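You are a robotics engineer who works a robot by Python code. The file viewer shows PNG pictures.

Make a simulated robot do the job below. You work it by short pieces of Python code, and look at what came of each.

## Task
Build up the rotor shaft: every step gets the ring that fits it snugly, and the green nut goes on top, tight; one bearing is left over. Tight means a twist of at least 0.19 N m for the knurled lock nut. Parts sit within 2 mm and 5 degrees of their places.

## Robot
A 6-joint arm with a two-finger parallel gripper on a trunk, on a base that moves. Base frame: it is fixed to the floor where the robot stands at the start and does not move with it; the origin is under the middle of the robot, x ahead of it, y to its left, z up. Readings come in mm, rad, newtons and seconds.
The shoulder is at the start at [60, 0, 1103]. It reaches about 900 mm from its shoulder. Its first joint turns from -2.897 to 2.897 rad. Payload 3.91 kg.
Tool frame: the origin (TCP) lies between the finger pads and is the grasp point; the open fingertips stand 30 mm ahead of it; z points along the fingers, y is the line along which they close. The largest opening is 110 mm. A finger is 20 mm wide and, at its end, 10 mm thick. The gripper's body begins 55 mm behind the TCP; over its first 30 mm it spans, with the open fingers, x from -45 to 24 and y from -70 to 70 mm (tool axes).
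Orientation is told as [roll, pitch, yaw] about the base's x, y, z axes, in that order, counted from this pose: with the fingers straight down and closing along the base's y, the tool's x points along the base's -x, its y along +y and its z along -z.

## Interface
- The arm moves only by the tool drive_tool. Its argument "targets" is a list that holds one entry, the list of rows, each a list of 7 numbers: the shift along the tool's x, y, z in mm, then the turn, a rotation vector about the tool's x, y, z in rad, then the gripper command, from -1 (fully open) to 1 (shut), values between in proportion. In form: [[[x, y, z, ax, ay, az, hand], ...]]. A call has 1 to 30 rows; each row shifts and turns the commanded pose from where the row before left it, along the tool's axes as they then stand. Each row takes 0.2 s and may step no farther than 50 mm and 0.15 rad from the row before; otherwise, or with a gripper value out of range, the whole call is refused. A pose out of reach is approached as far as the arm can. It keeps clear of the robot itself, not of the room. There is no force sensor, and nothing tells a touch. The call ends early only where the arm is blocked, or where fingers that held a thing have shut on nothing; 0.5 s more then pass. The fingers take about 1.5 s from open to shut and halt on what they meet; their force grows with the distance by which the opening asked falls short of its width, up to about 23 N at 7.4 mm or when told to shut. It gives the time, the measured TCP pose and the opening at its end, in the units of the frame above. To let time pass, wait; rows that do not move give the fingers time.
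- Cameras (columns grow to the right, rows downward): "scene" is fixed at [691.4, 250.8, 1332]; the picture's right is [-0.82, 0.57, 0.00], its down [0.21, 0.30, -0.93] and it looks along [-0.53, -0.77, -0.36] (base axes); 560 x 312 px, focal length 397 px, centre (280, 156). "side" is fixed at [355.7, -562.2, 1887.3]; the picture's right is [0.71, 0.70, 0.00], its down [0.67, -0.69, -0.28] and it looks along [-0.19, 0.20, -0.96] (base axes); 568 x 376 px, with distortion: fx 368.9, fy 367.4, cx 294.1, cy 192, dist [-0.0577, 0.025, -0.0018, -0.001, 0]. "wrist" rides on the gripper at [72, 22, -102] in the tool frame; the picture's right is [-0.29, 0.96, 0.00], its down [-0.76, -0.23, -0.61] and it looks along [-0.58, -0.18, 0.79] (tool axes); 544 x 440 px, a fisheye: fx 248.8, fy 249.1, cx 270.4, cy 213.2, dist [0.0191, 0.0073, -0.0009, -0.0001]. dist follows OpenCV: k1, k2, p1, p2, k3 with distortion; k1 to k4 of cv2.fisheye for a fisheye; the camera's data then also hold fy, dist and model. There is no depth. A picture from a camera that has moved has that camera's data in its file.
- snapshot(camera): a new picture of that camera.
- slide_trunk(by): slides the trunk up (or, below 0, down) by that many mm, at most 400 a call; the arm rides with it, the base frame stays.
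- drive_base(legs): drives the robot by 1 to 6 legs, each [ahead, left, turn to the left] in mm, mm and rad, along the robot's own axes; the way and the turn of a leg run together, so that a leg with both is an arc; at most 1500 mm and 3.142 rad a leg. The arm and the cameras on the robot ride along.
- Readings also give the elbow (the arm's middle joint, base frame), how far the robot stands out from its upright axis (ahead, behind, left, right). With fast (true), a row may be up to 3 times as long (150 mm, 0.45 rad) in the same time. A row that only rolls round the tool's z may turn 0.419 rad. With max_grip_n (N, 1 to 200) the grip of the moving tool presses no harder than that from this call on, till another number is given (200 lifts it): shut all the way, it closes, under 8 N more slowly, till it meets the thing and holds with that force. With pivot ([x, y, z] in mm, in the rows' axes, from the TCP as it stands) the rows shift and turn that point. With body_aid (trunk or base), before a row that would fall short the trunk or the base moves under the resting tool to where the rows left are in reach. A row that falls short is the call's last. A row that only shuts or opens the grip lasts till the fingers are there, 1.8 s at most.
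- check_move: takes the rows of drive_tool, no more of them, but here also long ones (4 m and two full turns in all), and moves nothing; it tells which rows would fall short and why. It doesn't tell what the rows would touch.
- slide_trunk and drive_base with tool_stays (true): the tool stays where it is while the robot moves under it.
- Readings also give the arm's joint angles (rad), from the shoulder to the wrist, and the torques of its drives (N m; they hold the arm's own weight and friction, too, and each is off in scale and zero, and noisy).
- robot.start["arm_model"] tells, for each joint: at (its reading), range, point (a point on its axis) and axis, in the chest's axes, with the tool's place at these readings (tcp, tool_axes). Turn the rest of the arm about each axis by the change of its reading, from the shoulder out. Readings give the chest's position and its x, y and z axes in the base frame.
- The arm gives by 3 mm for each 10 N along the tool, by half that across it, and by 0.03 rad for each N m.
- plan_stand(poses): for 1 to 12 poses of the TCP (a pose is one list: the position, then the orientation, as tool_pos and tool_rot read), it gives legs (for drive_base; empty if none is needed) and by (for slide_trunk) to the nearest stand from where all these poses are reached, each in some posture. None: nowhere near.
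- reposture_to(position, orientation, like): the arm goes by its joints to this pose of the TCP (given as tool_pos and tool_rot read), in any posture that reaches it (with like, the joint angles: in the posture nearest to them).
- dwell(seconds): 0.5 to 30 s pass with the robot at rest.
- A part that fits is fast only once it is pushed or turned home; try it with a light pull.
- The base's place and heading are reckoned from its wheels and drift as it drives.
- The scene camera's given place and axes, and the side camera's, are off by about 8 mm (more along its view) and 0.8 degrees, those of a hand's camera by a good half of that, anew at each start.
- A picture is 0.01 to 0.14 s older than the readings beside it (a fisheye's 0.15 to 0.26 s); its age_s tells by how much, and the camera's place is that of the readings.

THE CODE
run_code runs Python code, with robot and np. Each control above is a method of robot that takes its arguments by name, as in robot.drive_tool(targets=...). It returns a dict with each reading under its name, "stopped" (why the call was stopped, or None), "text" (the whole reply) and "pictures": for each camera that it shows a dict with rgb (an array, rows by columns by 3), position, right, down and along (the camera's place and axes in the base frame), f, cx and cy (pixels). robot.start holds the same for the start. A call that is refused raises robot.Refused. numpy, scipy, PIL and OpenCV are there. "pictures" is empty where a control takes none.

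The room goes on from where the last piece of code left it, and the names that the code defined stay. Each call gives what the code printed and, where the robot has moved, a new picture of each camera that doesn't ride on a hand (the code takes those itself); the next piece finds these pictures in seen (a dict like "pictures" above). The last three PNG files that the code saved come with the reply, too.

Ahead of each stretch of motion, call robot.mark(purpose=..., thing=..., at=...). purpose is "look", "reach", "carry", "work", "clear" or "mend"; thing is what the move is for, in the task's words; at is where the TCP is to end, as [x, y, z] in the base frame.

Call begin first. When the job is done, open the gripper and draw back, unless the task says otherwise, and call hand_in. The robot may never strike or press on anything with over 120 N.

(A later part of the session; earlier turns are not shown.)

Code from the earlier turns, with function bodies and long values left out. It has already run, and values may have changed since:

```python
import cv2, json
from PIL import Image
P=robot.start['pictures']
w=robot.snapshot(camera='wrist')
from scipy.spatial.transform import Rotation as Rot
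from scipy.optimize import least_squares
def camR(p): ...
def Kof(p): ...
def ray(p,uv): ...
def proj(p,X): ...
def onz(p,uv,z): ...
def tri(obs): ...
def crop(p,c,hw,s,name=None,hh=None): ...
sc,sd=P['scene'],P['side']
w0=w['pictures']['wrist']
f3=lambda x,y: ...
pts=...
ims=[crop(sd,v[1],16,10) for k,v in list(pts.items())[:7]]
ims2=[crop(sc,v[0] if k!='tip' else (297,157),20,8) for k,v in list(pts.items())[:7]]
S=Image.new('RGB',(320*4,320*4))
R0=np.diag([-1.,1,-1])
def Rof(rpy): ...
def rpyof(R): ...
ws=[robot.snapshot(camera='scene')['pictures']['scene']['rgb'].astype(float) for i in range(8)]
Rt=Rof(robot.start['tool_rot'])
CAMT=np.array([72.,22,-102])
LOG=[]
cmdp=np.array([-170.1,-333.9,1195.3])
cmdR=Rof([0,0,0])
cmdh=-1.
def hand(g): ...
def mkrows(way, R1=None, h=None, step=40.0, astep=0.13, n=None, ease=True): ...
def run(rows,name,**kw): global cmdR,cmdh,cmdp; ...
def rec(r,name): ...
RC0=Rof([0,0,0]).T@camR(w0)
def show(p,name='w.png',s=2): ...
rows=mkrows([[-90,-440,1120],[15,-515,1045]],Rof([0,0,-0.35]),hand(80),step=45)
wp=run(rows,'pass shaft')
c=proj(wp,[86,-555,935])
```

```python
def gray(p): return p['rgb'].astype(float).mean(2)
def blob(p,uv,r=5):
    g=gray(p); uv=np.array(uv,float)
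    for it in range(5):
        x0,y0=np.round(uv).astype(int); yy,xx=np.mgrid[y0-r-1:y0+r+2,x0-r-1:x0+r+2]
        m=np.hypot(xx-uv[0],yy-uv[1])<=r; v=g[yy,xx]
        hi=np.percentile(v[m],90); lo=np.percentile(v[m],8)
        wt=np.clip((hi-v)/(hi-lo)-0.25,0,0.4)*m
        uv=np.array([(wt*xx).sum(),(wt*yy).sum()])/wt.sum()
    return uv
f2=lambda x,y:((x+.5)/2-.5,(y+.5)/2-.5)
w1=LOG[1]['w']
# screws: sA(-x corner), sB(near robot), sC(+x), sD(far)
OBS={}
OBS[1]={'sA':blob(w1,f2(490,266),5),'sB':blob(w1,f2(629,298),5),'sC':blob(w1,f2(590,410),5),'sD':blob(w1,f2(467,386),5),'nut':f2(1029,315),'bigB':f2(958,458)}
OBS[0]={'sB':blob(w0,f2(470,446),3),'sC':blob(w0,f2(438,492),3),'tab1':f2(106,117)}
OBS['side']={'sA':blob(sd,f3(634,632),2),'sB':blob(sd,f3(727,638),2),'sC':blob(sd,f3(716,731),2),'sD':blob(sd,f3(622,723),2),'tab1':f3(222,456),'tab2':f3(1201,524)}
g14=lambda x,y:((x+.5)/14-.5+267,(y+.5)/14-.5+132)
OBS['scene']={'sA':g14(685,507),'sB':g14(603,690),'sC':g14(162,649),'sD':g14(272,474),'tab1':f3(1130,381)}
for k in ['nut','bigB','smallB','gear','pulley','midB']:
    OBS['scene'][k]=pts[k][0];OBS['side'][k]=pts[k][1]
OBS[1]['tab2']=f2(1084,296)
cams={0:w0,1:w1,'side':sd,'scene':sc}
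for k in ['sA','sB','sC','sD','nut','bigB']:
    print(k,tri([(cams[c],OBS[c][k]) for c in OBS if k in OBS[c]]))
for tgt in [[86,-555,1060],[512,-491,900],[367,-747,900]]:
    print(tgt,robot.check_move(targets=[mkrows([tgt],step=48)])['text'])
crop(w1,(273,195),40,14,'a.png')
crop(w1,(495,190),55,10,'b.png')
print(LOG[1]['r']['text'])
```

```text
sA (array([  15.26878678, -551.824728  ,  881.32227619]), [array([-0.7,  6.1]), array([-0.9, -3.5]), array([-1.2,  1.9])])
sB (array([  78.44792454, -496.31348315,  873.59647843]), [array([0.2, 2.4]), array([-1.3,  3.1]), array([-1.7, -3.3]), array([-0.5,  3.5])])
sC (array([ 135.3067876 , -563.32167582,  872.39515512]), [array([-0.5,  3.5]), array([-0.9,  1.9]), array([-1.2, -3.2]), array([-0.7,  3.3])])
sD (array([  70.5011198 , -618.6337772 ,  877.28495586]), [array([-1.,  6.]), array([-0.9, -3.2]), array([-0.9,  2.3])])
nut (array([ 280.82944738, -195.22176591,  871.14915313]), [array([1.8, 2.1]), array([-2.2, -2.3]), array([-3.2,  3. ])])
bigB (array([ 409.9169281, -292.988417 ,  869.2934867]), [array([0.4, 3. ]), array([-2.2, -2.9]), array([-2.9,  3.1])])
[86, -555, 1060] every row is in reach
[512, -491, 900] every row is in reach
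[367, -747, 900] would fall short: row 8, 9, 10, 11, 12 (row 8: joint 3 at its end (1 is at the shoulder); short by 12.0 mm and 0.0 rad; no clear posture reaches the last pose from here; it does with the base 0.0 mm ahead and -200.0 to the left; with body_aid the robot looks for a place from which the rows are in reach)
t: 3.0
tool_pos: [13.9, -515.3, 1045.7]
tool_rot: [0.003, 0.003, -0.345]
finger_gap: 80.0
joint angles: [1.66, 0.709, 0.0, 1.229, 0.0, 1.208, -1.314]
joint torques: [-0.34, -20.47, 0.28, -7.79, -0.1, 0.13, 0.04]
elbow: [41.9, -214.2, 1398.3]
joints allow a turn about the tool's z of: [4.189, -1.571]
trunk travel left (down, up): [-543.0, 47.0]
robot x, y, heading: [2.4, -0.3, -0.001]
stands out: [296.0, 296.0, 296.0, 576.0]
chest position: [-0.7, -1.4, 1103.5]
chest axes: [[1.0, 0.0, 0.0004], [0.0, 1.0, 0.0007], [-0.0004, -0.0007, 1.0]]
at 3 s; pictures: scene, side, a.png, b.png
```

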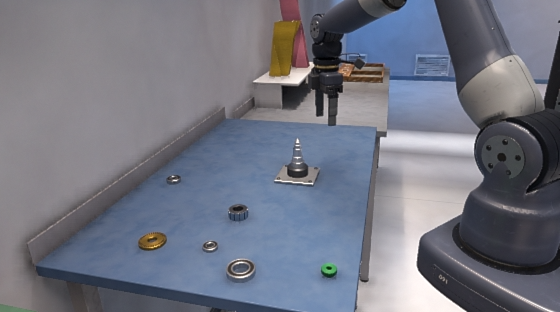

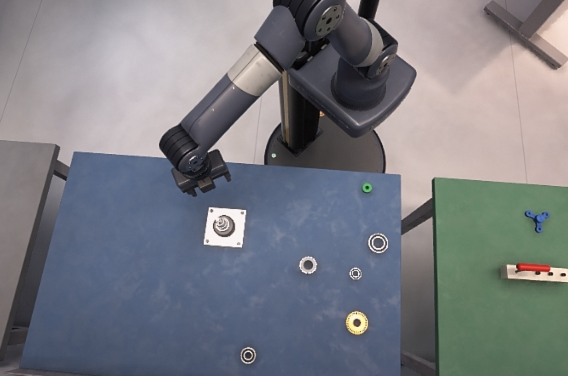

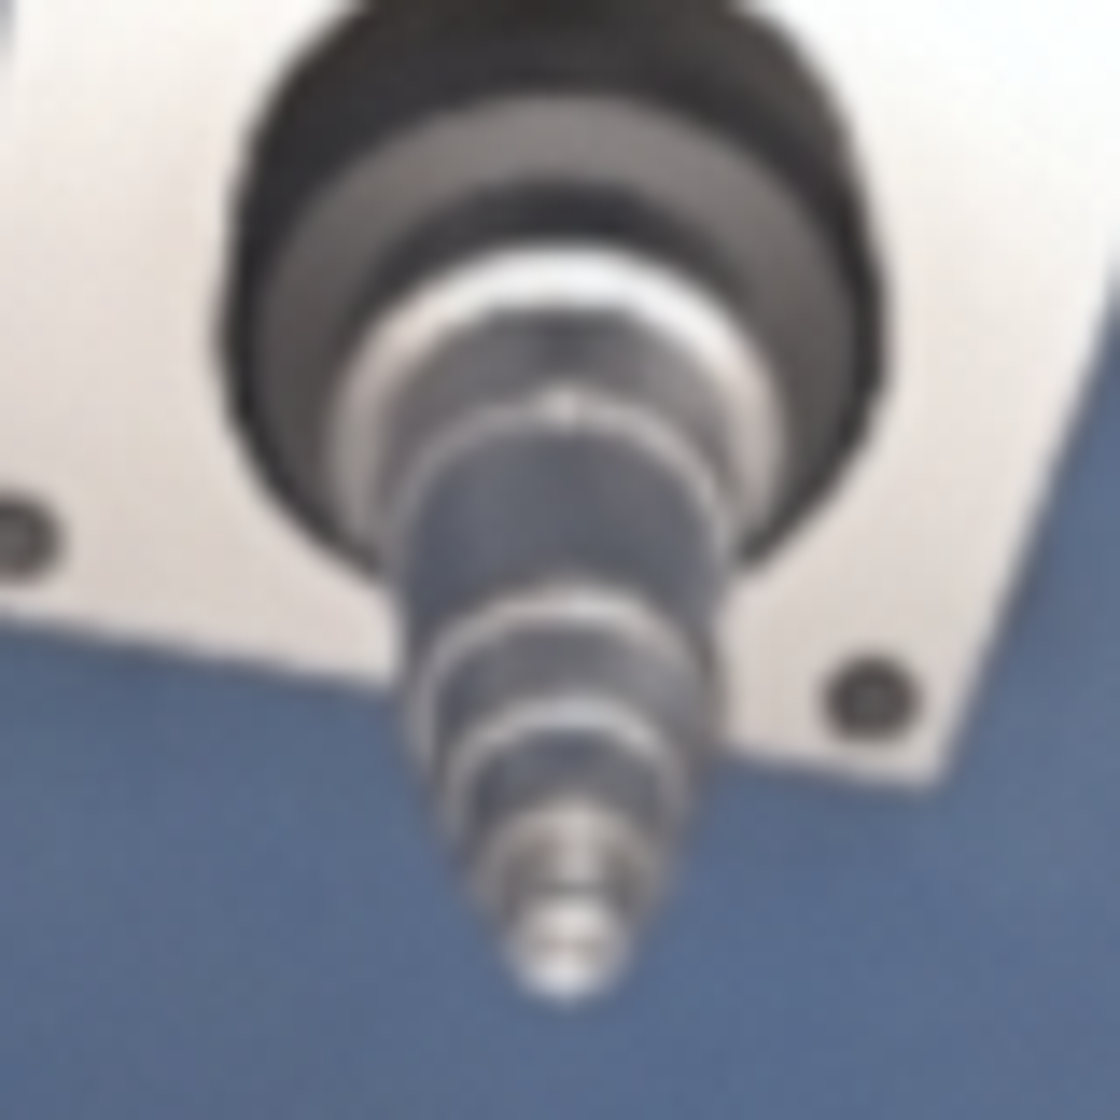

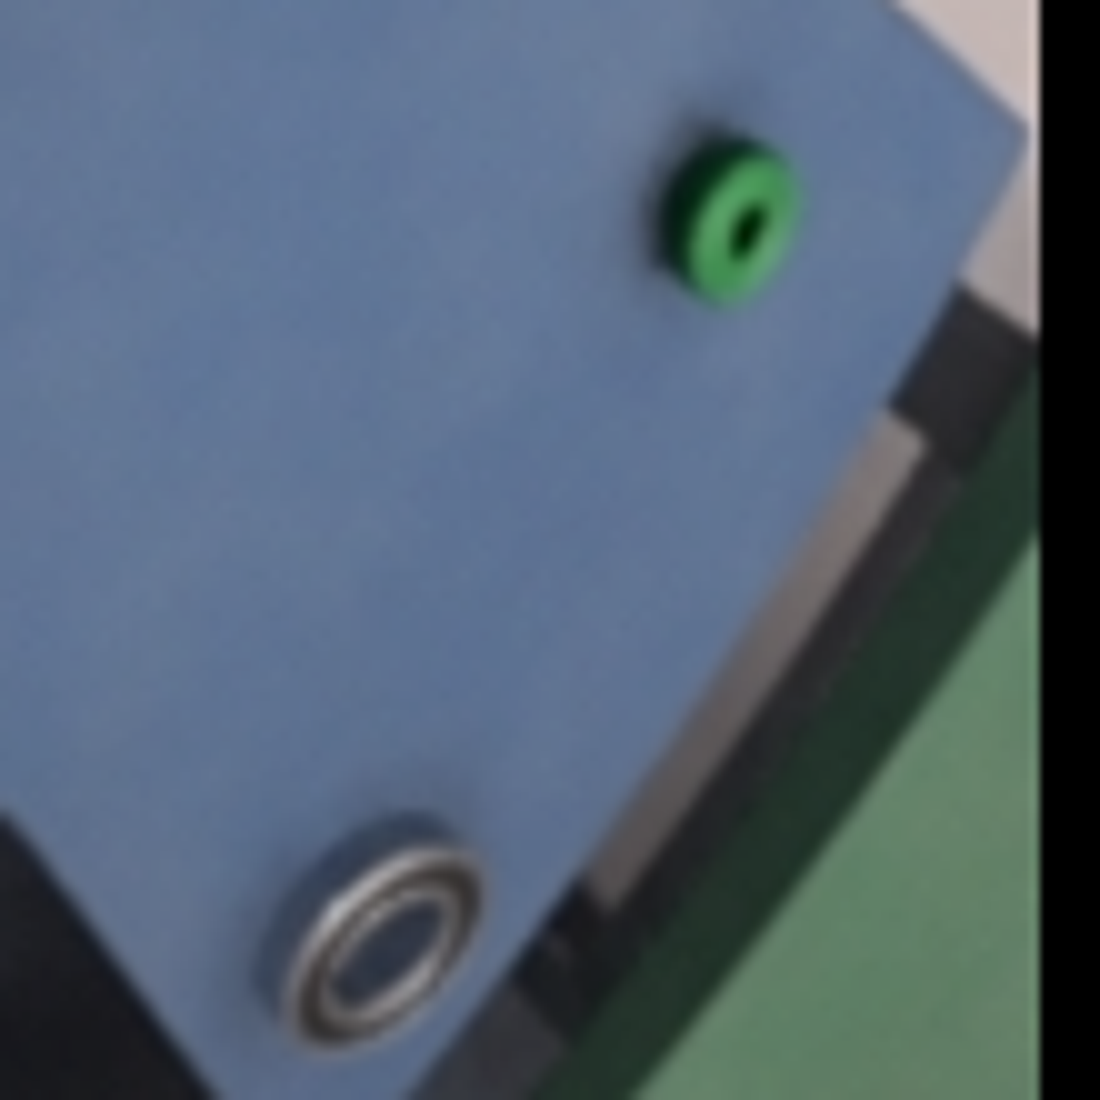

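```python
rows=mkrows([[150,-440,1035],[300,-357,1000]],None,hand(80),step=45)
wp=run(rows,'way to big'); show(wp)
S=Image.new('RGB',(1440,480))
for i,X in enumerate([[316,-473,880],[423,-399,870],[410,-293,872]]):
    c=proj(wp,X); print(c); S.paste(crop(wp,c,40,6),(480*i,0))
S.save('a.png')
```

```text
2 way to big stopped None t 5.9 gap 80.0
  cmd [ 300. -357. 1000.] [ 0.    0.   -0.35]  read [299.7, -358.8, 999.4] [0.005, 0.003, -0.345]  viacam [ 301.5 -358.8 1001.2] [ 0.0036  0.0011 -0.346 ]
  q [0.981, 0.581, 0.0, 1.606, 0.003, 0.96, -0.637] tau [-0.24, -16.98, 0.21, -6.94, -0.05, 0.16, 0.02] chest [-0.0, -0.2, 1102.3]
[196.0907249  202.51998047]
[302.67962635 225.26372668]
[375.72412609 174.70035581]
at 6 s; pictures: scene, side, w.png, a.png
```

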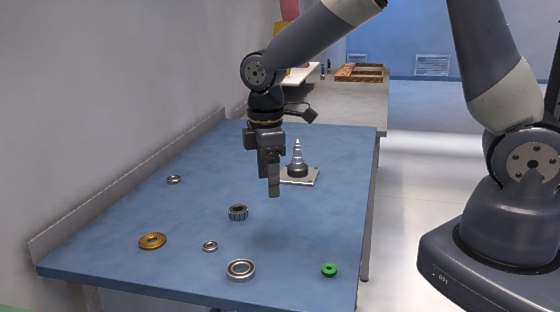

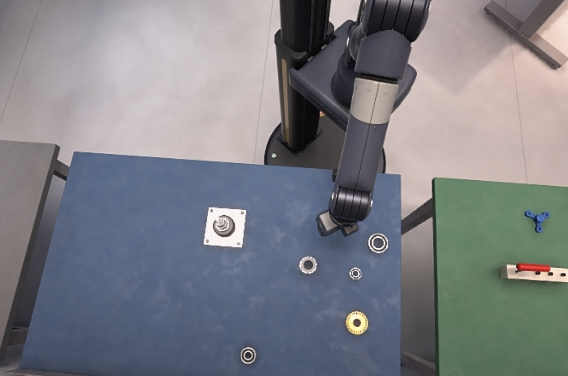

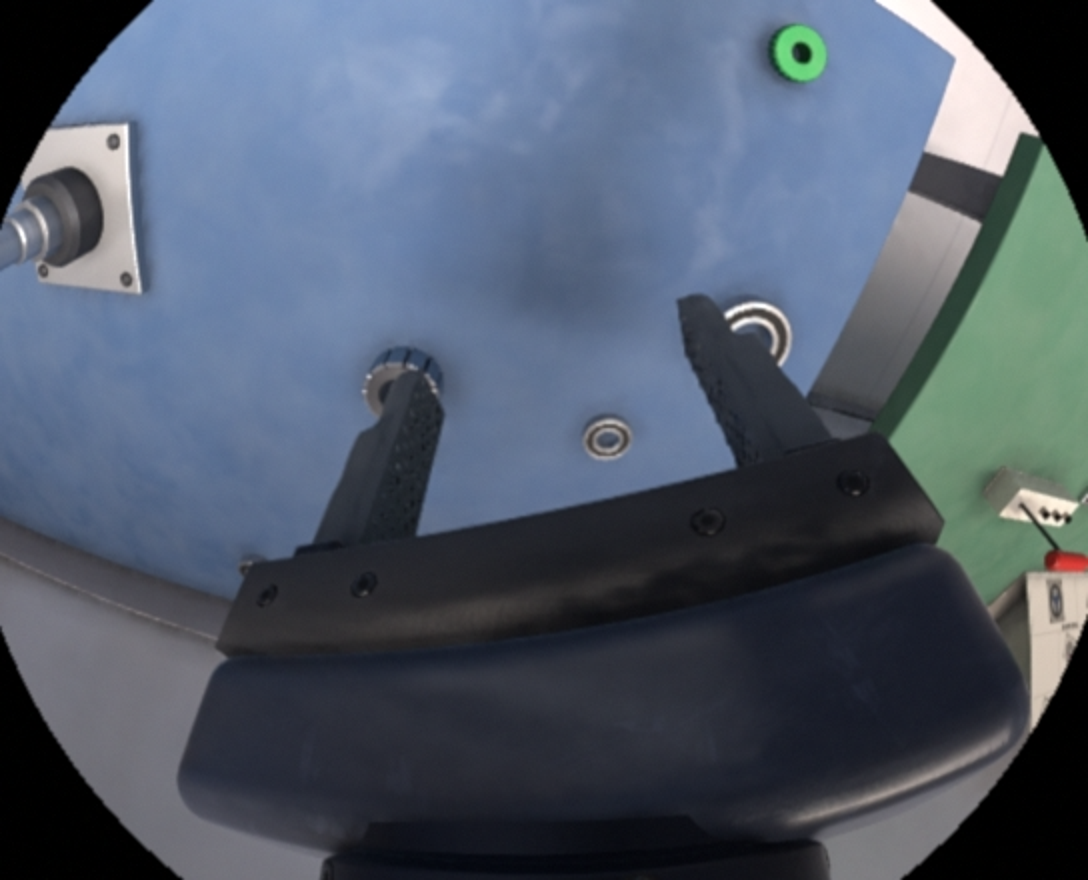

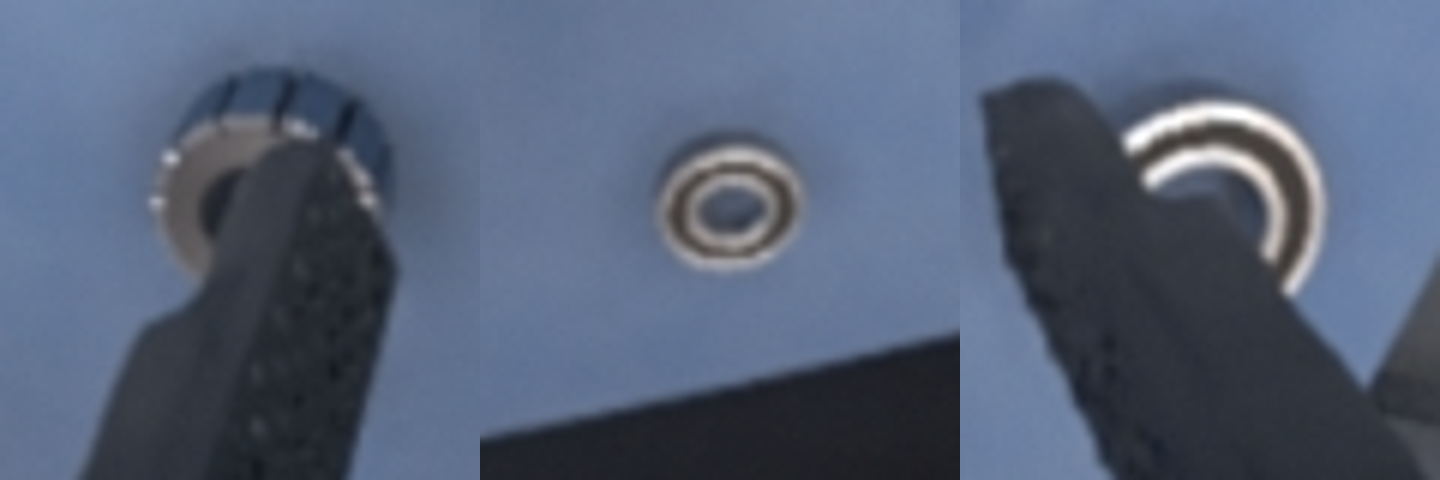

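```python
AM=robot.start['arm_model']
def fk_chest(q):
    T=np.eye(4); axs=[];ps=[]
    for i in range(7):
        ax=np.array(AM['axis'][i]);pt=np.array(AM['point'][i])
        n=np.linalg.norm(ax); ax=ax/n if n>0 else ax
        axs.append(T[:3,:3]@ax); ps.append(T[:3,:3]@pt+T[:3,3])
        R=Rot.from_rotvec(ax*(q[i]-AM['at'][i])).as_matrix()
        M=np.eye(4);M[:3,:3]=R;M[:3,3]=pt-R@pt;T=T@M
    return T[:3,:3]@np.array(AM['tcp'])+T[:3,3], T[:3,:3]@np.array(AM['tool_axes']).T, np.array(axs),np.array(ps)
def fk(r):
    p,R,_,_=fk_chest(r['joint angles']); C=np.array(r['chest axes']).T
    return C@p+np.array([0,0,1103.]),C@R
for L in LOG:
    p,R=fk(L['r']);print(p.round(1),rpyof(R).round(4),L['r']['tool_pos'],L['r']['tool_rot'],L['r']['chest axes'][2])
w2=LOG[2]['w']
S=Image.new('RGB',(1200,1200))
S.paste(crop(w1,(210,198),25,12),(0,0));S.paste(crop(w1,(348,165),25,12),(600,0))
S.paste(crop(w2,(400,28),25,12),(0,600));S.paste(crop(w2,(470,30),25,12),(600,600));S.save('a.png')
crop(w2,(45,105),50,10,'b.png')
```

```text
[-170.  -334.2 1195.3] [ 0.0003 -0.0001 -0.    ] [-171.1, -336.3, 1194.8] [0.0, -0.001, 0.001] [-0.0007, -0.0002, 1.0]
[  14.8 -513.8 1045.1] [ 0.0045  0.0016 -0.346 ] [13.9, -515.3, 1045.7] [0.003, 0.003, -0.345] [-0.0004, -0.0007, 1.0]
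[ 300.6 -357.2  999.9] [ 0.005   0.0039 -0.3457] [299.7, -358.8, 999.4] [0.005, 0.003, -0.345] [0.0003, -0.0005, 1.0]
at 6 s; pictures: a.png, b.png
```

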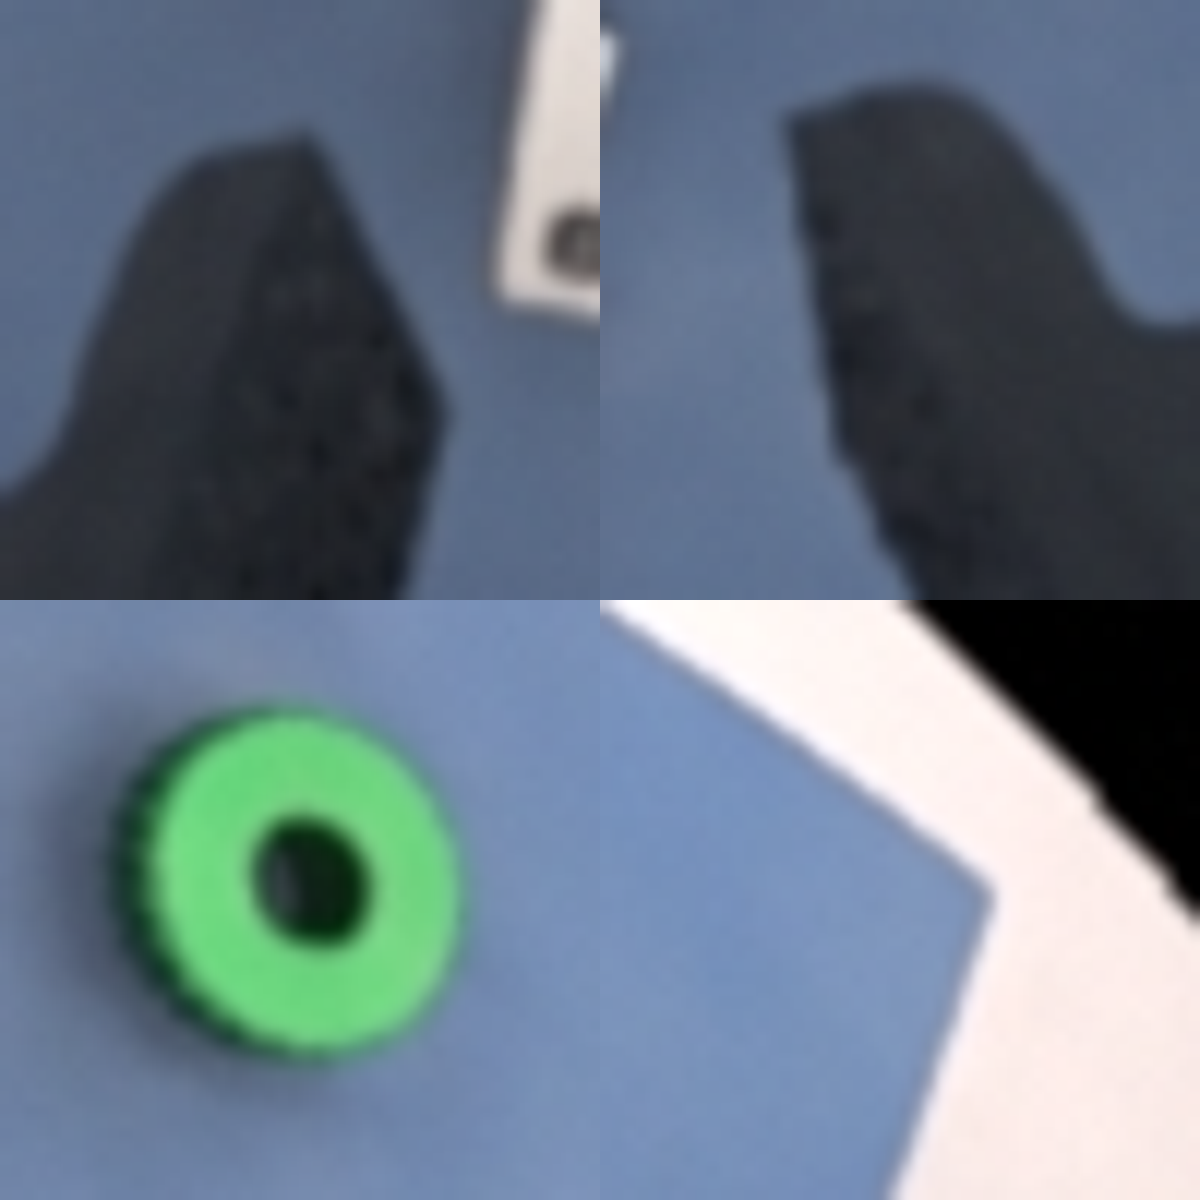

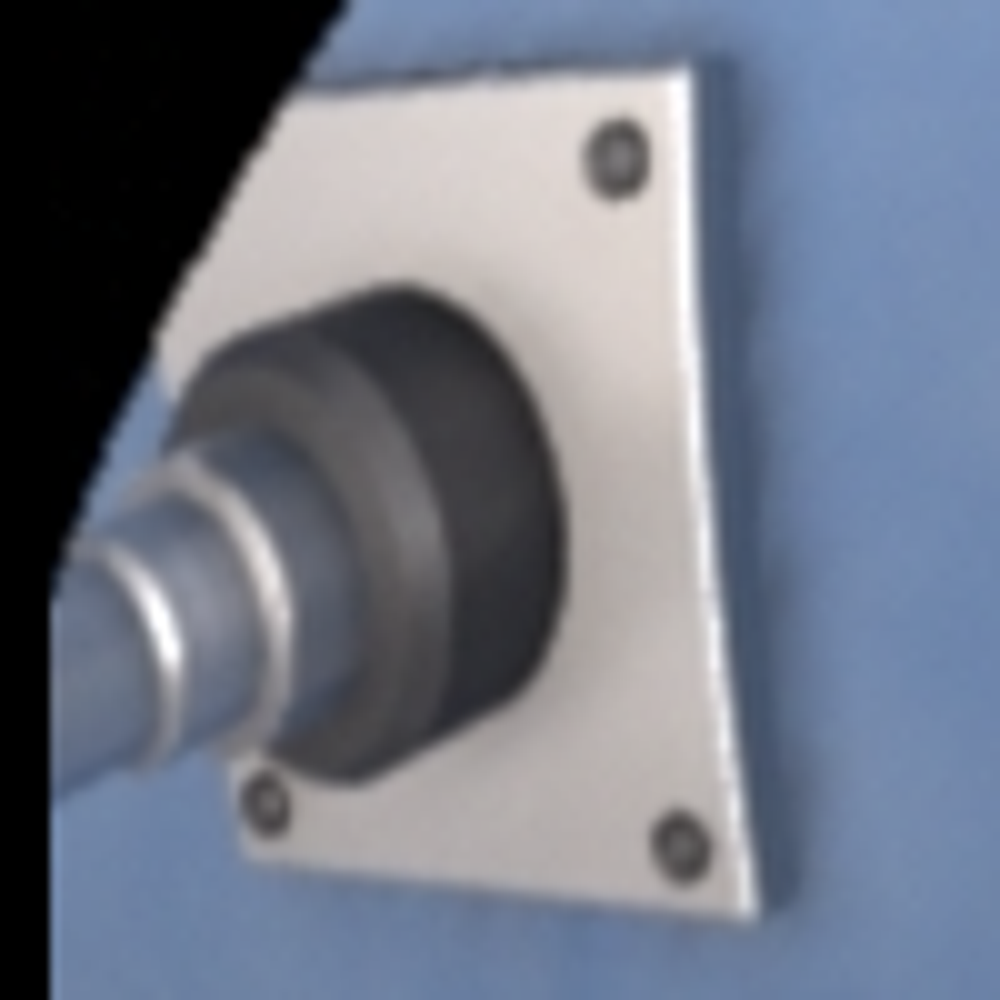

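```python
def cp(c,hw,s,x,y): return np.array([(x+.5)/s-.5+int(c[0])-hw,(y+.5)/s-.5+int(c[1])-hw])
OBS[1]['nut']=cp((495,190),55,10,746,230);OBS[1]['bigB']=cp((495,190),55,10,388,950);OBS[1]['tab2']=cp((495,190),55,10,1032,128)
OBS[2]={'sB':blob(w2,cp((45,105),50,10,618,158),6),'sC':blob(w2,cp((45,105),50,10,681,847),5),'sD':cp((45,105),50,10,266,803),
 'nut':cp((400,28),25,12,311,281),'tab2':cp((470,30),25,12,398,294),'smallB':cp((302,225),40,6,732-480,208)}
FING=[([10,-40,30],cp((210,198),25,12,310,126)),([-10,-40,30],cp((210,198),25,12,450,405)),([10,40,30],cp((348,165),25,12,183,117)),([-10,40,30],cp((348,165),25,12,236,445)),
      ([10,-55.1,30],cp((190,235),60,9,549,133)),([-10,-55.1,30],cp((190,235),60,9,655,340)),([10,55.1,30],cp((410,190),60,9,110,135)),([-10,55.1,30],cp((410,190),60,9,133,375))]
def toolpose(L):
    r=L['r'];p,R=fk(r); Rw=camR(L['w'])@RC0.T; pw=L['w']['position']-Rw@CAMT
    pp=0.7*p+0.15*np.array(r['tool_pos'])+0.15*pw
    Rm=Rot.from_matrix([R,Rof(r['tool_rot']),Rw]).mean([.6,.2,.2]).as_matrix()
    return pp,Rm
def mkcam(base,pos,R):
    d=dict(base); d['position']=pos; d['right'],d['down'],d['along']=R.T; return d
RC0=Rot.from_matrix(RC0).as_matrix()
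def BA(verbose=True):
    global CAL,PT,FIX,VD
    views=[k for k in OBS if isinstance(k,int)]
    names=sorted({n for k in OBS for n in OBS[k] if n not in('sA','sB','sC','sD') and sum(n in OBS[j] for j in OBS)>1})
    nomc={k:(LOG[k]['w'] if isinstance(k,int) else P[k]) for k in OBS}
    TP={k:toolpose(LOG[k]) for k in views}
    X0=[tri([(nomc[c],OBS[c][n]) for c in OBS if n in OBS[c]])[0] for n in names]
    x0=np.r_[np.zeros(18),np.zeros(6*len(views)),[75,-557,877,61,3.04],np.ravel(X0)]
    def unpack(x):
        ct=CAMT+x[:3]; cR=Rot.from_rotvec(x[3:6]).as_matrix()@RC0
        C={}
        for j,k in enumerate(['scene','side']):
            C[k]=mkcam(P[k],P[k]['position']+x[6+6*j:9+6*j],Rot.from_rotvec(x[9+6*j:12+6*j]).as_matrix()@camR(P[k]))
        for j,k in enumerate(views):
            d=x[18+6*j:24+6*j]; p,R=TP[k]; R=Rot.from_rotvec(d[3:]).as_matrix()@R
            C[k]=mkcam(LOG[k]['w'],p+d[:3]+R@ct,R@cR)
        o=18+6*len(views); s=x[o:o+5]
        pt={n:x[o+5+3*i:o+8+3*i] for i,n in enumerate(names)}
        for i,n in enumerate(['sA','sB','sC','sD']):
            a=s[4]-i*np.pi/2; pt[n]=s[:3]+s[3]*np.array([np.cos(a),np.sin(a),0])
        pt['plate']=s
        return ct,cR,C,pt
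    def res(x):
        ct,cR,C,pt=unpack(x); r=[x[:3]/3.,x[3:6]/0.007,x[6:9]/8,x[9:12]/.012,x[12:15]/8,x[15:18]/.012]
        for j in range(len(views)): r+= [x[18+6*j:21+6*j]/0.45,x[21+6*j:24+6*j]/0.001]
        for k in OBS:
            ns=[n for n in OBS[k] if n in pt]
            if not ns: continue
            e=proj(C[k],[pt[n] for n in ns])-np.array([OBS[k][n] for n in ns])
            r.append((e/np.array([0.7 if n.startswith('tab') else 0.35 for n in ns])[:,None]).ravel())
        tc=mkcam(w0,ct,cR)
        r.append(((proj(tc,[f[0] for f in FING])-np.array([f[1] for f in FING]))/0.7).ravel())
        r.append([(pt['tab1'][2]-pt['tab2'][2])/0.5])
        return np.concatenate(r)
    s=least_squares(res,x0,x_scale='jac',loss='soft_l1',f_scale=2)
    ct,cR,C,pt=unpack(s.x); CAL=(ct,cR);PT=pt;FIX=C
    sg=np.sqrt(np.diag(np.linalg.inv(s.jac.T@s.jac)))
    if verbose:
        print('cost',s.cost,len(s.fun)-len(x0)); print('wrist',s.x[:3].round(2),s.x[3:6].round(4),'+-',sg[:6].round(4)); print('fixed',s.x[6:18].round(3))
        o=18+6*len(views); print('plate',pt['plate'].round(2),sg[o:o+5].round(2))
        for i,n in enumerate(names): print(n,pt[n].round(1),sg[o+5+3*i:o+8+3*i].round(1))
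        for k in OBS: print(k,{n:(proj(C[k],pt[n])-OBS[k][n]).round(1).tolist() for n in OBS[k] if n in pt}, s.x[18+6*views.index(k):21+6*views.index(k)].round(2) if k in views else '')
        print((proj(mkcam(w0,ct,cR),[f[0] for f in FING])-np.array([f[1] for f in FING])).round(1).tolist())
BA()
```

```text
cost 19.967251019600077 66
wrist [ 0.6  -3.65 -1.29] [-0.0007  0.0054 -0.0012] +- [0.4709 0.385  0.5404 0.0022 0.0026 0.0018]
fixed [-2.120e+00 -3.096e+00 -2.402e+00  6.000e-03 -2.300e-02 -3.000e-03
 -2.494e+00  4.510e-01 -9.030e+00  1.000e-03  5.000e-03  3.000e-03]
plate [  73.98 -560.83  859.39   62.15    3.06] [0.69 0.68 0.96 0.22 0.  ]
bigB [ 410.3 -292.6  860.5] [1.2 1.1 1.4]
gear [ 511.7 -490.6  853.1] [1.4 1.4 2.1]
midB [ 365.6 -748.9  855.3] [1.4 1.8 2.8]
nut [ 281.3 -193.7  860.8] [0.8 1.  1.4]
pulley [ 314.1 -473.6  867.2] [1.1 1.2 1.6]
smallB [ 422.1 -398.5  854.7] [1.1 0.9 1.4]
tab1 [-432.8 -731.4  846.9] [2.2 2.4 2. ]
tab2 [324.8 -88.6 846.9] [1.4 2.1 2. ]
1 {'sA': [-0.1, 0.0], 'sB': [-0.1, 0.1], 'sC': [-0.1, 0.0], 'sD': [0.1, -0.1], 'nut': [-0.3, -0.2], 'bigB': [-0.0, 0.3], 'tab2': [-0.0, 0.6]} [ 0.01 -0.62 -0.13]
0 {'sB': [0.1, 0.3], 'sC': [0.4, -0.6], 'tab1': [-0.1, -0.2]} [ 0.04  0.29 -0.11]
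side {'sA': [0.1, -0.1], 'sB': [-0.1, 0.1], 'sC': [0.1, 0.1], 'sD': [-0.0, 0.0], 'tab1': [0.0, -0.1], 'tab2': [0.2, -0.1], 'nut': [0.1, 0.1], 'bigB': [-0.2, -0.3], 'smallB': [0.1, 0.2], 'gear': [-0.1, -0.1], 'pulley': [-0.0, -0.0], 'midB': [-0.0, -0.0]} 
scene {'sA': [0.1, 0.1], 'sB': [0.1, 0.1], 'sC': [0.1, -0.1], 'sD': [0.0, -0.2], 'tab1': [-0.3, 0.6], 'nut': [-0.2, -0.2], 'bigB': [0.0, 0.2], 'smallB': [0.1, -0.0], 'gear': [-0.1, 0.0], 'pulley': [-0.0, 0.0], 'midB': [-0.0, 0.0]} 
2 {'sB': [0.0, -0.2], 'sC': [-0.0, 0.2], 'sD': [-0.1, 0.2], 'nut': [0.2, -0.1], 'tab2': [-0.0, -0.3], 'smallB': [-0.0, -0.0]} [-0.04  0.25  0.28]
[[0.1, -0.4], [0.6, 1.0], [-0.6, -0.6], [-0.2, 0.8], [-0.6, -0.5], [0.6, 0.2], [-0.3, -1.5], [0.4, 0.8]]
at 6 s; pictures: none, as the robot has not moved
```

```python
def wcam(i):
    if i<0: i=len(LOG)+i
    if i in FIX: return FIX[i]
    p,R=toolpose(LOG[i]); return mkcam(LOG[i]['w'],p+R@CAL[0],R@CAL[1])
def circ(c,r,n=90):
    a=np.linspace(0,2*np.pi,n); return np.c_[c[0]+r*np.cos(a),c[1]+r*np.sin(a),np.full(n,c[2])]
def overlay(cam,c,hw,s,curves,name=None,img=None,hh=None):
    hh=hh or hw
    im=np.array(crop(cam if img is None else img,c,hw,s,hh=hh))
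    cols=[(255,0,0),(0,255,0),(255,255,0),(0,255,255),(255,0,255)]
    for i,X in enumerate(curves):
        uv=(np.atleast_2d(proj(cam,X))-[int(c[0])-hw,int(c[1])-hh]+.5)*s-.5
        for u in uv: cv2.circle(im,tuple(np.round(u).astype(int).tolist()),1,cols[i%5],-1)
    im=Image.fromarray(im)
    if name: im.save(name)
    return im
SH=PT['plate'][:2].copy()
def zfront(cam,uv,r):
    d=ray(cam,uv);o=cam['position']; D=np.linalg.norm(SH-o[:2])-r
    return o[2]+d[2]/np.linalg.norm(d[:2])*D
c1=FIX[1];cs=FIX['scene']
for nm,r,y1,ys in [('collar top',27.5,95,548),('shoulder base',18.5,180,505),('shoulder top',18.5,248,447),('s1 base',15,308,430),('s1 top',13.7,408,357),('s2 top',11.2,605,243),('s3 top',8.7,715,188),('s4 top',7.5,800,152),('tip',0,975,85)]:
    print(nm,zfront(c1,cp((273,195),40,14,565,y1),r).round(1),zfront(cs,g14(428,ys),r).round(1))
prof=[(27.5,858),(27.5,878),(18.5,893),(15,908),(12.5,932),(10,942),(7.5,953),(4,968)]
cur=[circ([*SH,z],r,50) for r,z in prof]
overlay(c1,(273,190),42,13,cur,'a.png'); overlay(cs,(297,160),28,16,cur,'b.png'); overlay(FIX[2],(35,110),35,12,cur,'c.png')
```

```text
collar top 887.2 878.2
shoulder base 884.9 883.4
shoulder top 897.3 895.8
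s1 base 901.0 897.9
s1 top 914.8 912.8
s2 top 938.7 935.7
s3 top 948.9 946.2
s4 top 957.3 953.2
tip 967.0 964.2
at 6 s; pictures: a.png, b.png, c.png
```

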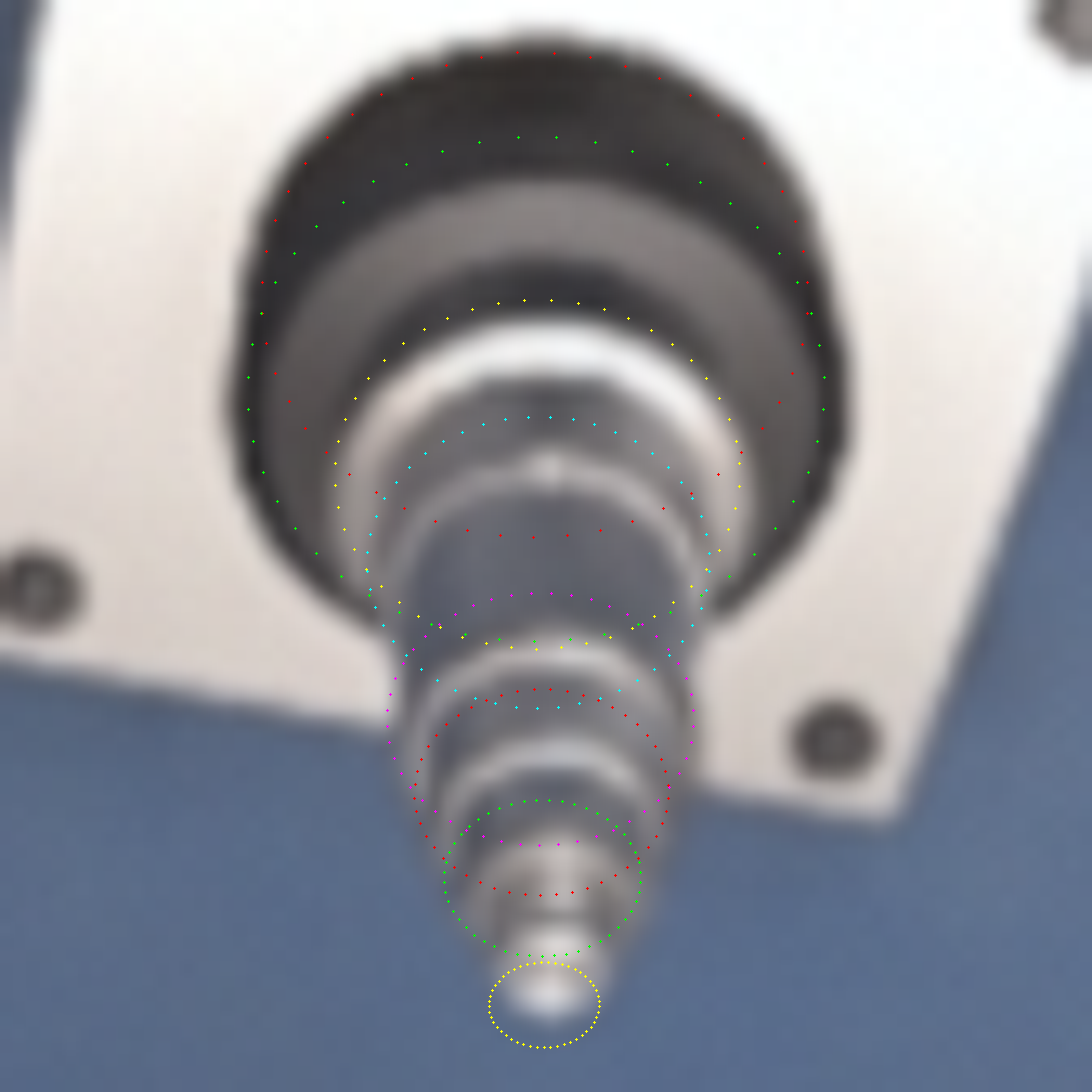

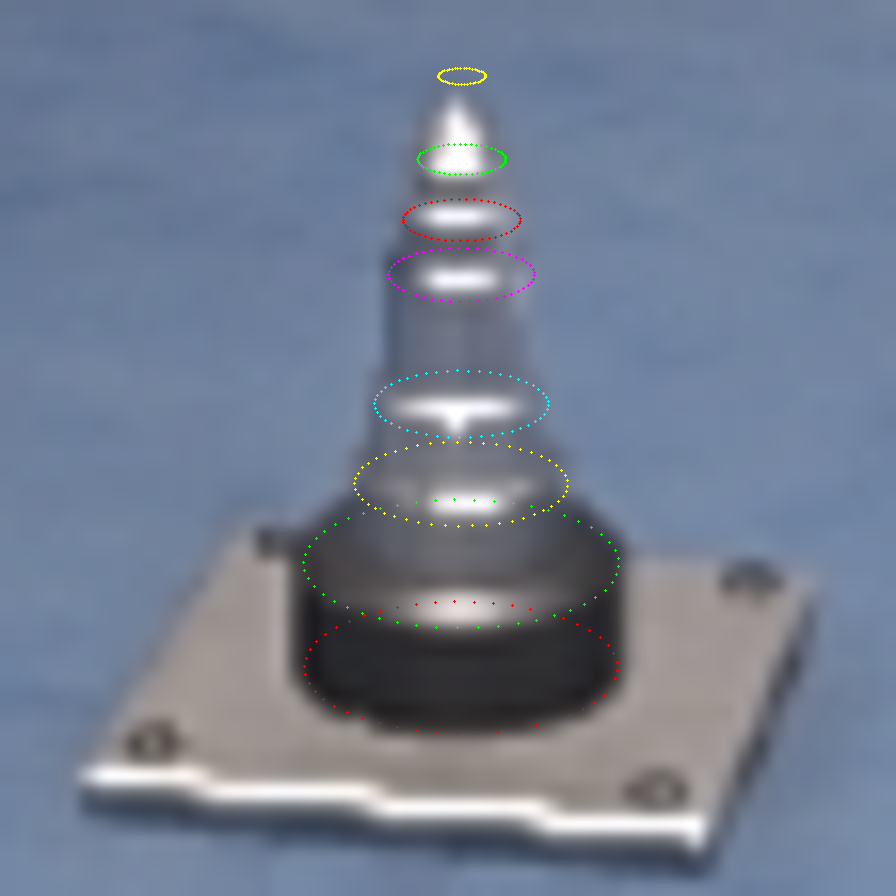

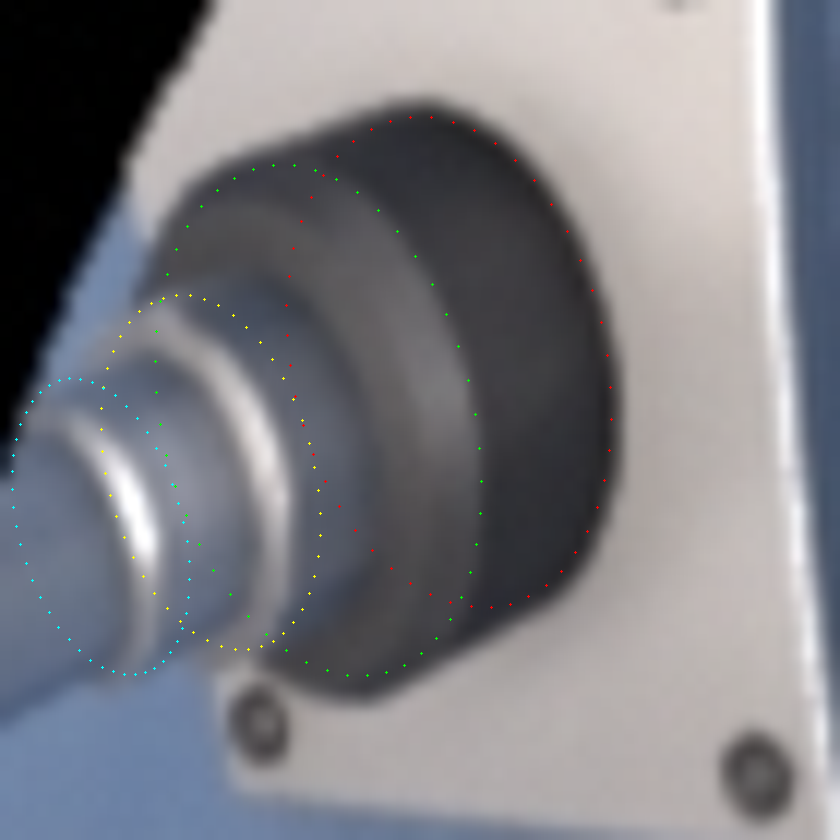

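```python
from scipy.ndimage import map_coordinates, gaussian_filter1d
def edges(cam,c,r,pol,win=1.5,angs=None,img=None,n=120):
    g=gray(cam) if img is None else img
    a=np.linspace(0,2*np.pi,n,endpoint=False) if angs is None else angs
    t=np.arange(-win-1,win+1.001,0.05); out=[];st=[];aa=[]
    for ai in a:
        X=np.c_[c[0]+(r+t)*np.cos(ai),c[1]+(r+t)*np.sin(ai),np.full(len(t),c[2])]
        uv=proj(cam,X); x0,y0=np.floor(uv.min(0)).astype(int)-5; x1,y1=np.ceil(uv.max(0)).astype(int)+6
        if x0<0 or y0<0 or x1>g.shape[1] or y1>g.shape[0]: continue
        v=map_coordinates(g[y0:y1,x0:x1],[uv[:,1]-y0,uv[:,0]-x0],order=3)
        d=gaussian_filter1d(v,3,order=1)*pol/0.05; d=d[20:-20]; j=d.argmax()
        if 0<j<len(d)-1: out.append(uv[j+20]);st.append(d[j]);aa.append(ai)
    return np.array(out),np.array(st),np.array(aa)
def fitring(cam,c,spec,win=1.5,it=3,img=None,minst=8,verbose=True):
    c=np.array(c,float); rs=[s[0] for s in spec]
    for k in range(it):
        E=[]
        for r,s in zip(rs,spec):
            uv,st,_=edges(cam,c,r,s[1],win,img=img,angs=s[2] if len(s)>2 else None)
            E.append(onz(cam,uv[st>max(minst,0.4*np.median(st))],c[2])[:,:2])
        f=lambda x:np.concatenate([np.linalg.norm(e-x[:2],axis=1)-x[2+i] for i,e in enumerate(E)])
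        s=least_squares(f,np.r_[c[:2],rs],loss='cauchy',f_scale=0.2); c[:2]=s.x[:2]; rs=s.x[2:]
    if verbose: print('centre',c.round(2),'diam',(2*rs).round(2),'n',[len(e) for e in E],'mad',np.median(abs(s.fun)).round(3))
    return c,rs
fitring(FIX[2],PT['smallB'],[(15.5,-1),(12.6,1),(9.6,-1),(7,1)],win=1.3)
rows=mkrows([[385,-307,960],[410.3,-292.6,915]],None,hand(80),step=40)
wp=run(rows,'above big'); show(wp)
cm=wcam(-1)
c,rs=fitring(cm,PT['bigB'],[(27.5,-1),(23.8,1),(18.6,-1),(15,1)],win=2)
overlay(cm,proj(cm,c),60,9,[circ(c,r) for r in rs]+[circ(c-[0,0,13],rs[-1])],'a.png')
```

```text
centre [ 422.8  -399.1   854.72] diam [32.71 26.48 20.41 13.93] n [97, 120, 120, 120] mad 0.151
3 above big stopped None t 7.4 gap 80.0
  cmd [ 410.3 -292.6  915. ] [ 0.    0.   -0.35]  read [410.1, -294.2, 913.7] [0.001, -0.001, -0.355]  viacam [ 409.6 -293.1  914.4] [-0.0015 -0.0012 -0.3544]
  q [0.698, 0.798, 0.0, 1.56, -0.002, 0.784, -0.344] tau [0.21, -20.19, 0.41, -5.54, -0.01, 0.01, 0.02] chest [0.4, -0.1, 1102.3]
centre [ 411.88 -290.9   860.53] diam [53.55 47.92 36.32 30.13] n [114, 120, 120, 120] mad 0.099
at 7 s; pictures: scene, side, w.png, a.png
```

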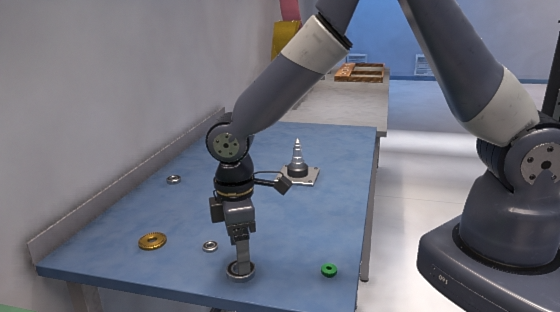

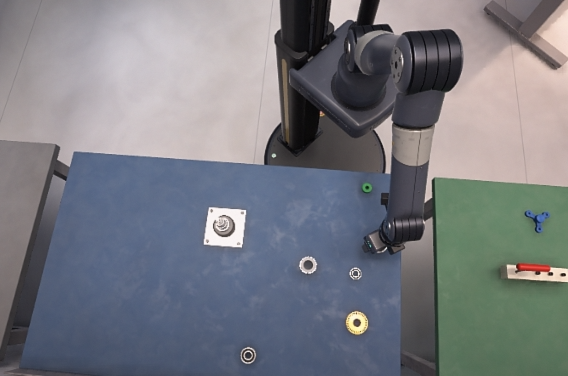

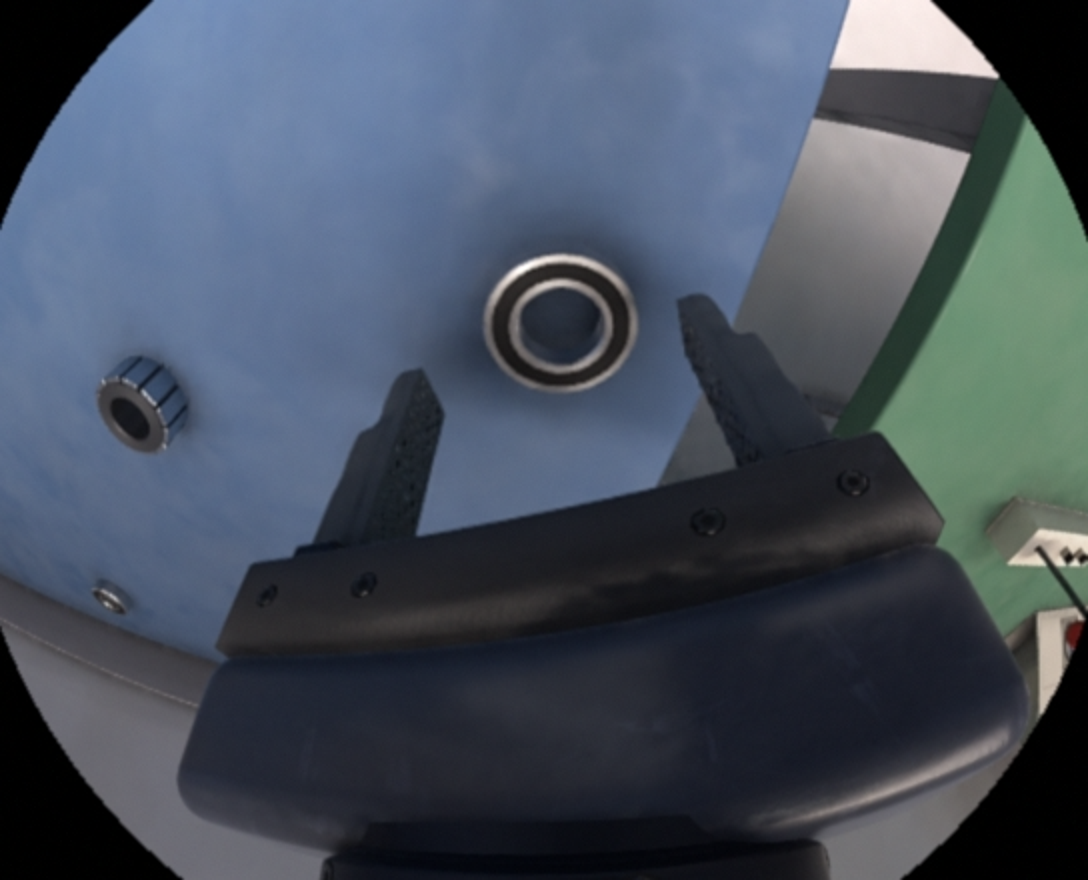

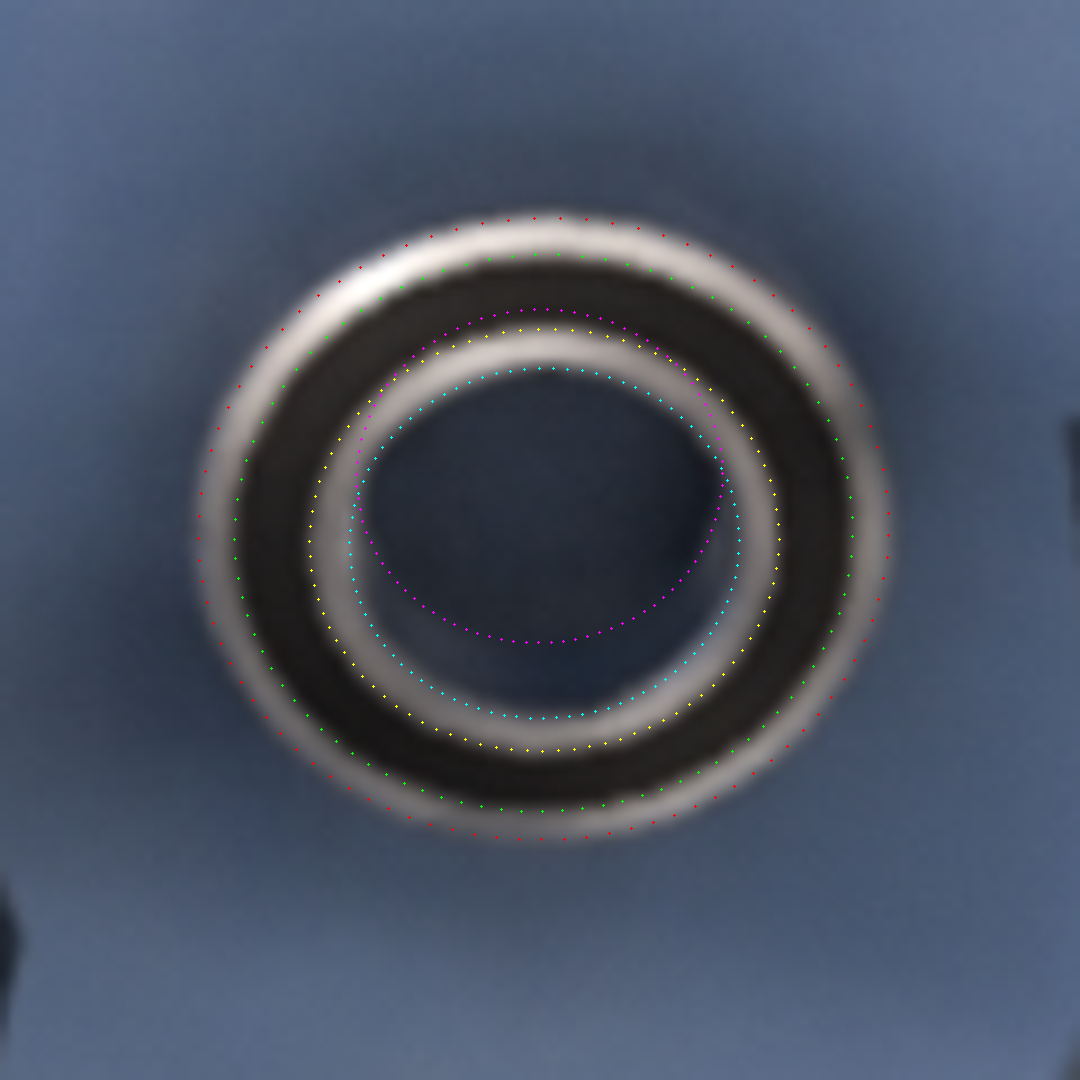

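```python
OBS[3]={'bigB':proj(cm,c),'midB':f2(108,601)}
c2,_=fitring(FIX[2],PT['smallB'],[(13.2,1),(10.2,-1)],win=1.3); OBS[2]['smallB']=proj(FIX[2],c2)
an=np.radians(np.arange(20,190,3))
c2,r2=fitring(FIX[2],c,[(24,1,an),(18.2,-1,an)],win=2); OBS[2]['bigB']=proj(FIX[2],c2)
cpul,rp=fitring(cm,PT['pulley'],[(12.5,1)],win=3,minst=4); OBS[3]['pulley']=proj(cm,cpul)
S=Image.new('RGB',(1440,480))
S.paste(overlay(FIX[2],proj(FIX[2],c2),30,8,[circ(c2,r,40) for r in r2]),(0,0))
S.paste(overlay(cm,proj(cm,cpul),30,8,[circ(cpul,r,40) for r in [rp[0],23]]),(480,0))
S.paste(overlay(cm,OBS[3]['midB'],15,16,[circ(PT['midB'],r,40) for r in [8.5,20]]),(960,0));S.save('a.png')
BA()
print(toolpose(LOG[3])[0])
```

```text
centre [ 422.88 -399.12  854.72] diam [26.49 20.43] n [120, 120] mad 0.1
centre [ 410.04 -292.97  860.53] diam [47.84 36.97] n [55, 51] mad 0.12
centre [ 315.86 -473.84  867.21] diam [24.85] n [120] mad 0.151
cost 24.751400052524993 74
wrist [ 0.52 -3.94 -1.39] [-0.0024  0.0062 -0.0017] +- [0.4489 0.3554 0.5295 0.0021 0.0023 0.0016]
fixed [-1.250e+00  2.111e+00 -2.323e+00  2.000e-03 -2.700e-02 -3.000e-03
 -2.959e+00 -4.730e-01 -5.873e+00  2.000e-03  3.000e-03  3.000e-03]
plate [  74.13 -560.76  858.56   62.29    3.06] [0.66 0.66 0.89 0.21 0.  ]
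bigB [ 411.8 -291.6  859.4] [0.7 0.6 1.2]
gear [ 513.5 -490.6  853.6] [1.1 1.3 1.6]
midB [ 366.6 -749.3  857.2] [1.  1.6 1.5]
nut [ 282.1 -192.   859.7] [0.7 0.8 1.2]
pulley [ 315.6 -473.3  867.3] [0.7 1.2 1.1]
smallB [ 423.6 -398.3  854.6] [0.8 0.8 1.2]
tab1 [-433.3 -731.4  846.1] [2.2 2.4 2. ]
tab2 [325.8 -86.4 846.1] [1.3 2.  2. ]
1 {'sA': [-0.0, 0.0], 'sB': [-0.1, 0.1], 'sC': [-0.1, 0.0], 'sD': [0.1, -0.1], 'nut': [-0.4, -0.4], 'bigB': [-0.1, 0.3], 'tab2': [0.0, 0.5]} [-0.06 -0.63 -0.24]
0 {'sB': [0.0, 0.4], 'sC': [0.3, -0.5], 'tab1': [-0.1, -0.2]} [ 0.03  0.24 -0.08]
side {'sA': [0.1, -0.1], 'sB': [-0.2, 0.1], 'sC': [0.1, 0.0], 'sD': [-0.0, 0.0], 'tab1': [0.1, -0.0], 'tab2': [0.2, -0.2], 'nut': [0.1, 0.1], 'bigB': [-0.2, -0.3], 'smallB': [0.0, 0.2], 'gear': [-0.0, -0.1], 'pulley': [0.1, 0.1], 'midB': [-0.0, -0.0]} 
scene {'sA': [0.0, 0.1], 'sB': [0.1, 0.1], 'sC': [0.1, -0.0], 'sD': [0.0, -0.1], 'tab1': [-0.4, 0.4], 'nut': [-0.0, -0.3], 'bigB': [0.0, 0.5], 'smallB': [0.1, -0.1], 'gear': [-0.1, 0.0], 'pulley': [-0.2, -0.0], 'midB': [0.1, -0.2]} 
2 {'sB': [0.1, -0.2], 'sC': [-0.0, 0.2], 'sD': [-0.1, 0.2], 'nut': [0.2, 0.1], 'tab2': [-0.1, -0.2], 'smallB': [0.0, -0.1], 'bigB': [0.4, 0.0]} [0.43 0.83 0.52]
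3 {'bigB': [-0.2, 0.0], 'midB': [0.2, -0.0], 'pulley': [-0.1, -0.1]} [-0.36 -0.35 -0.11]
[[0.1, -0.4], [0.6, 1.1], [-0.6, -0.7], [-0.2, 0.8], [-0.6, -0.4], [0.5, 0.3], [-0.3, -1.5], [0.4, 0.8]]
[ 409.52088573 -292.98482981  914.04668969]
at 7 s; pictures: a.png
```

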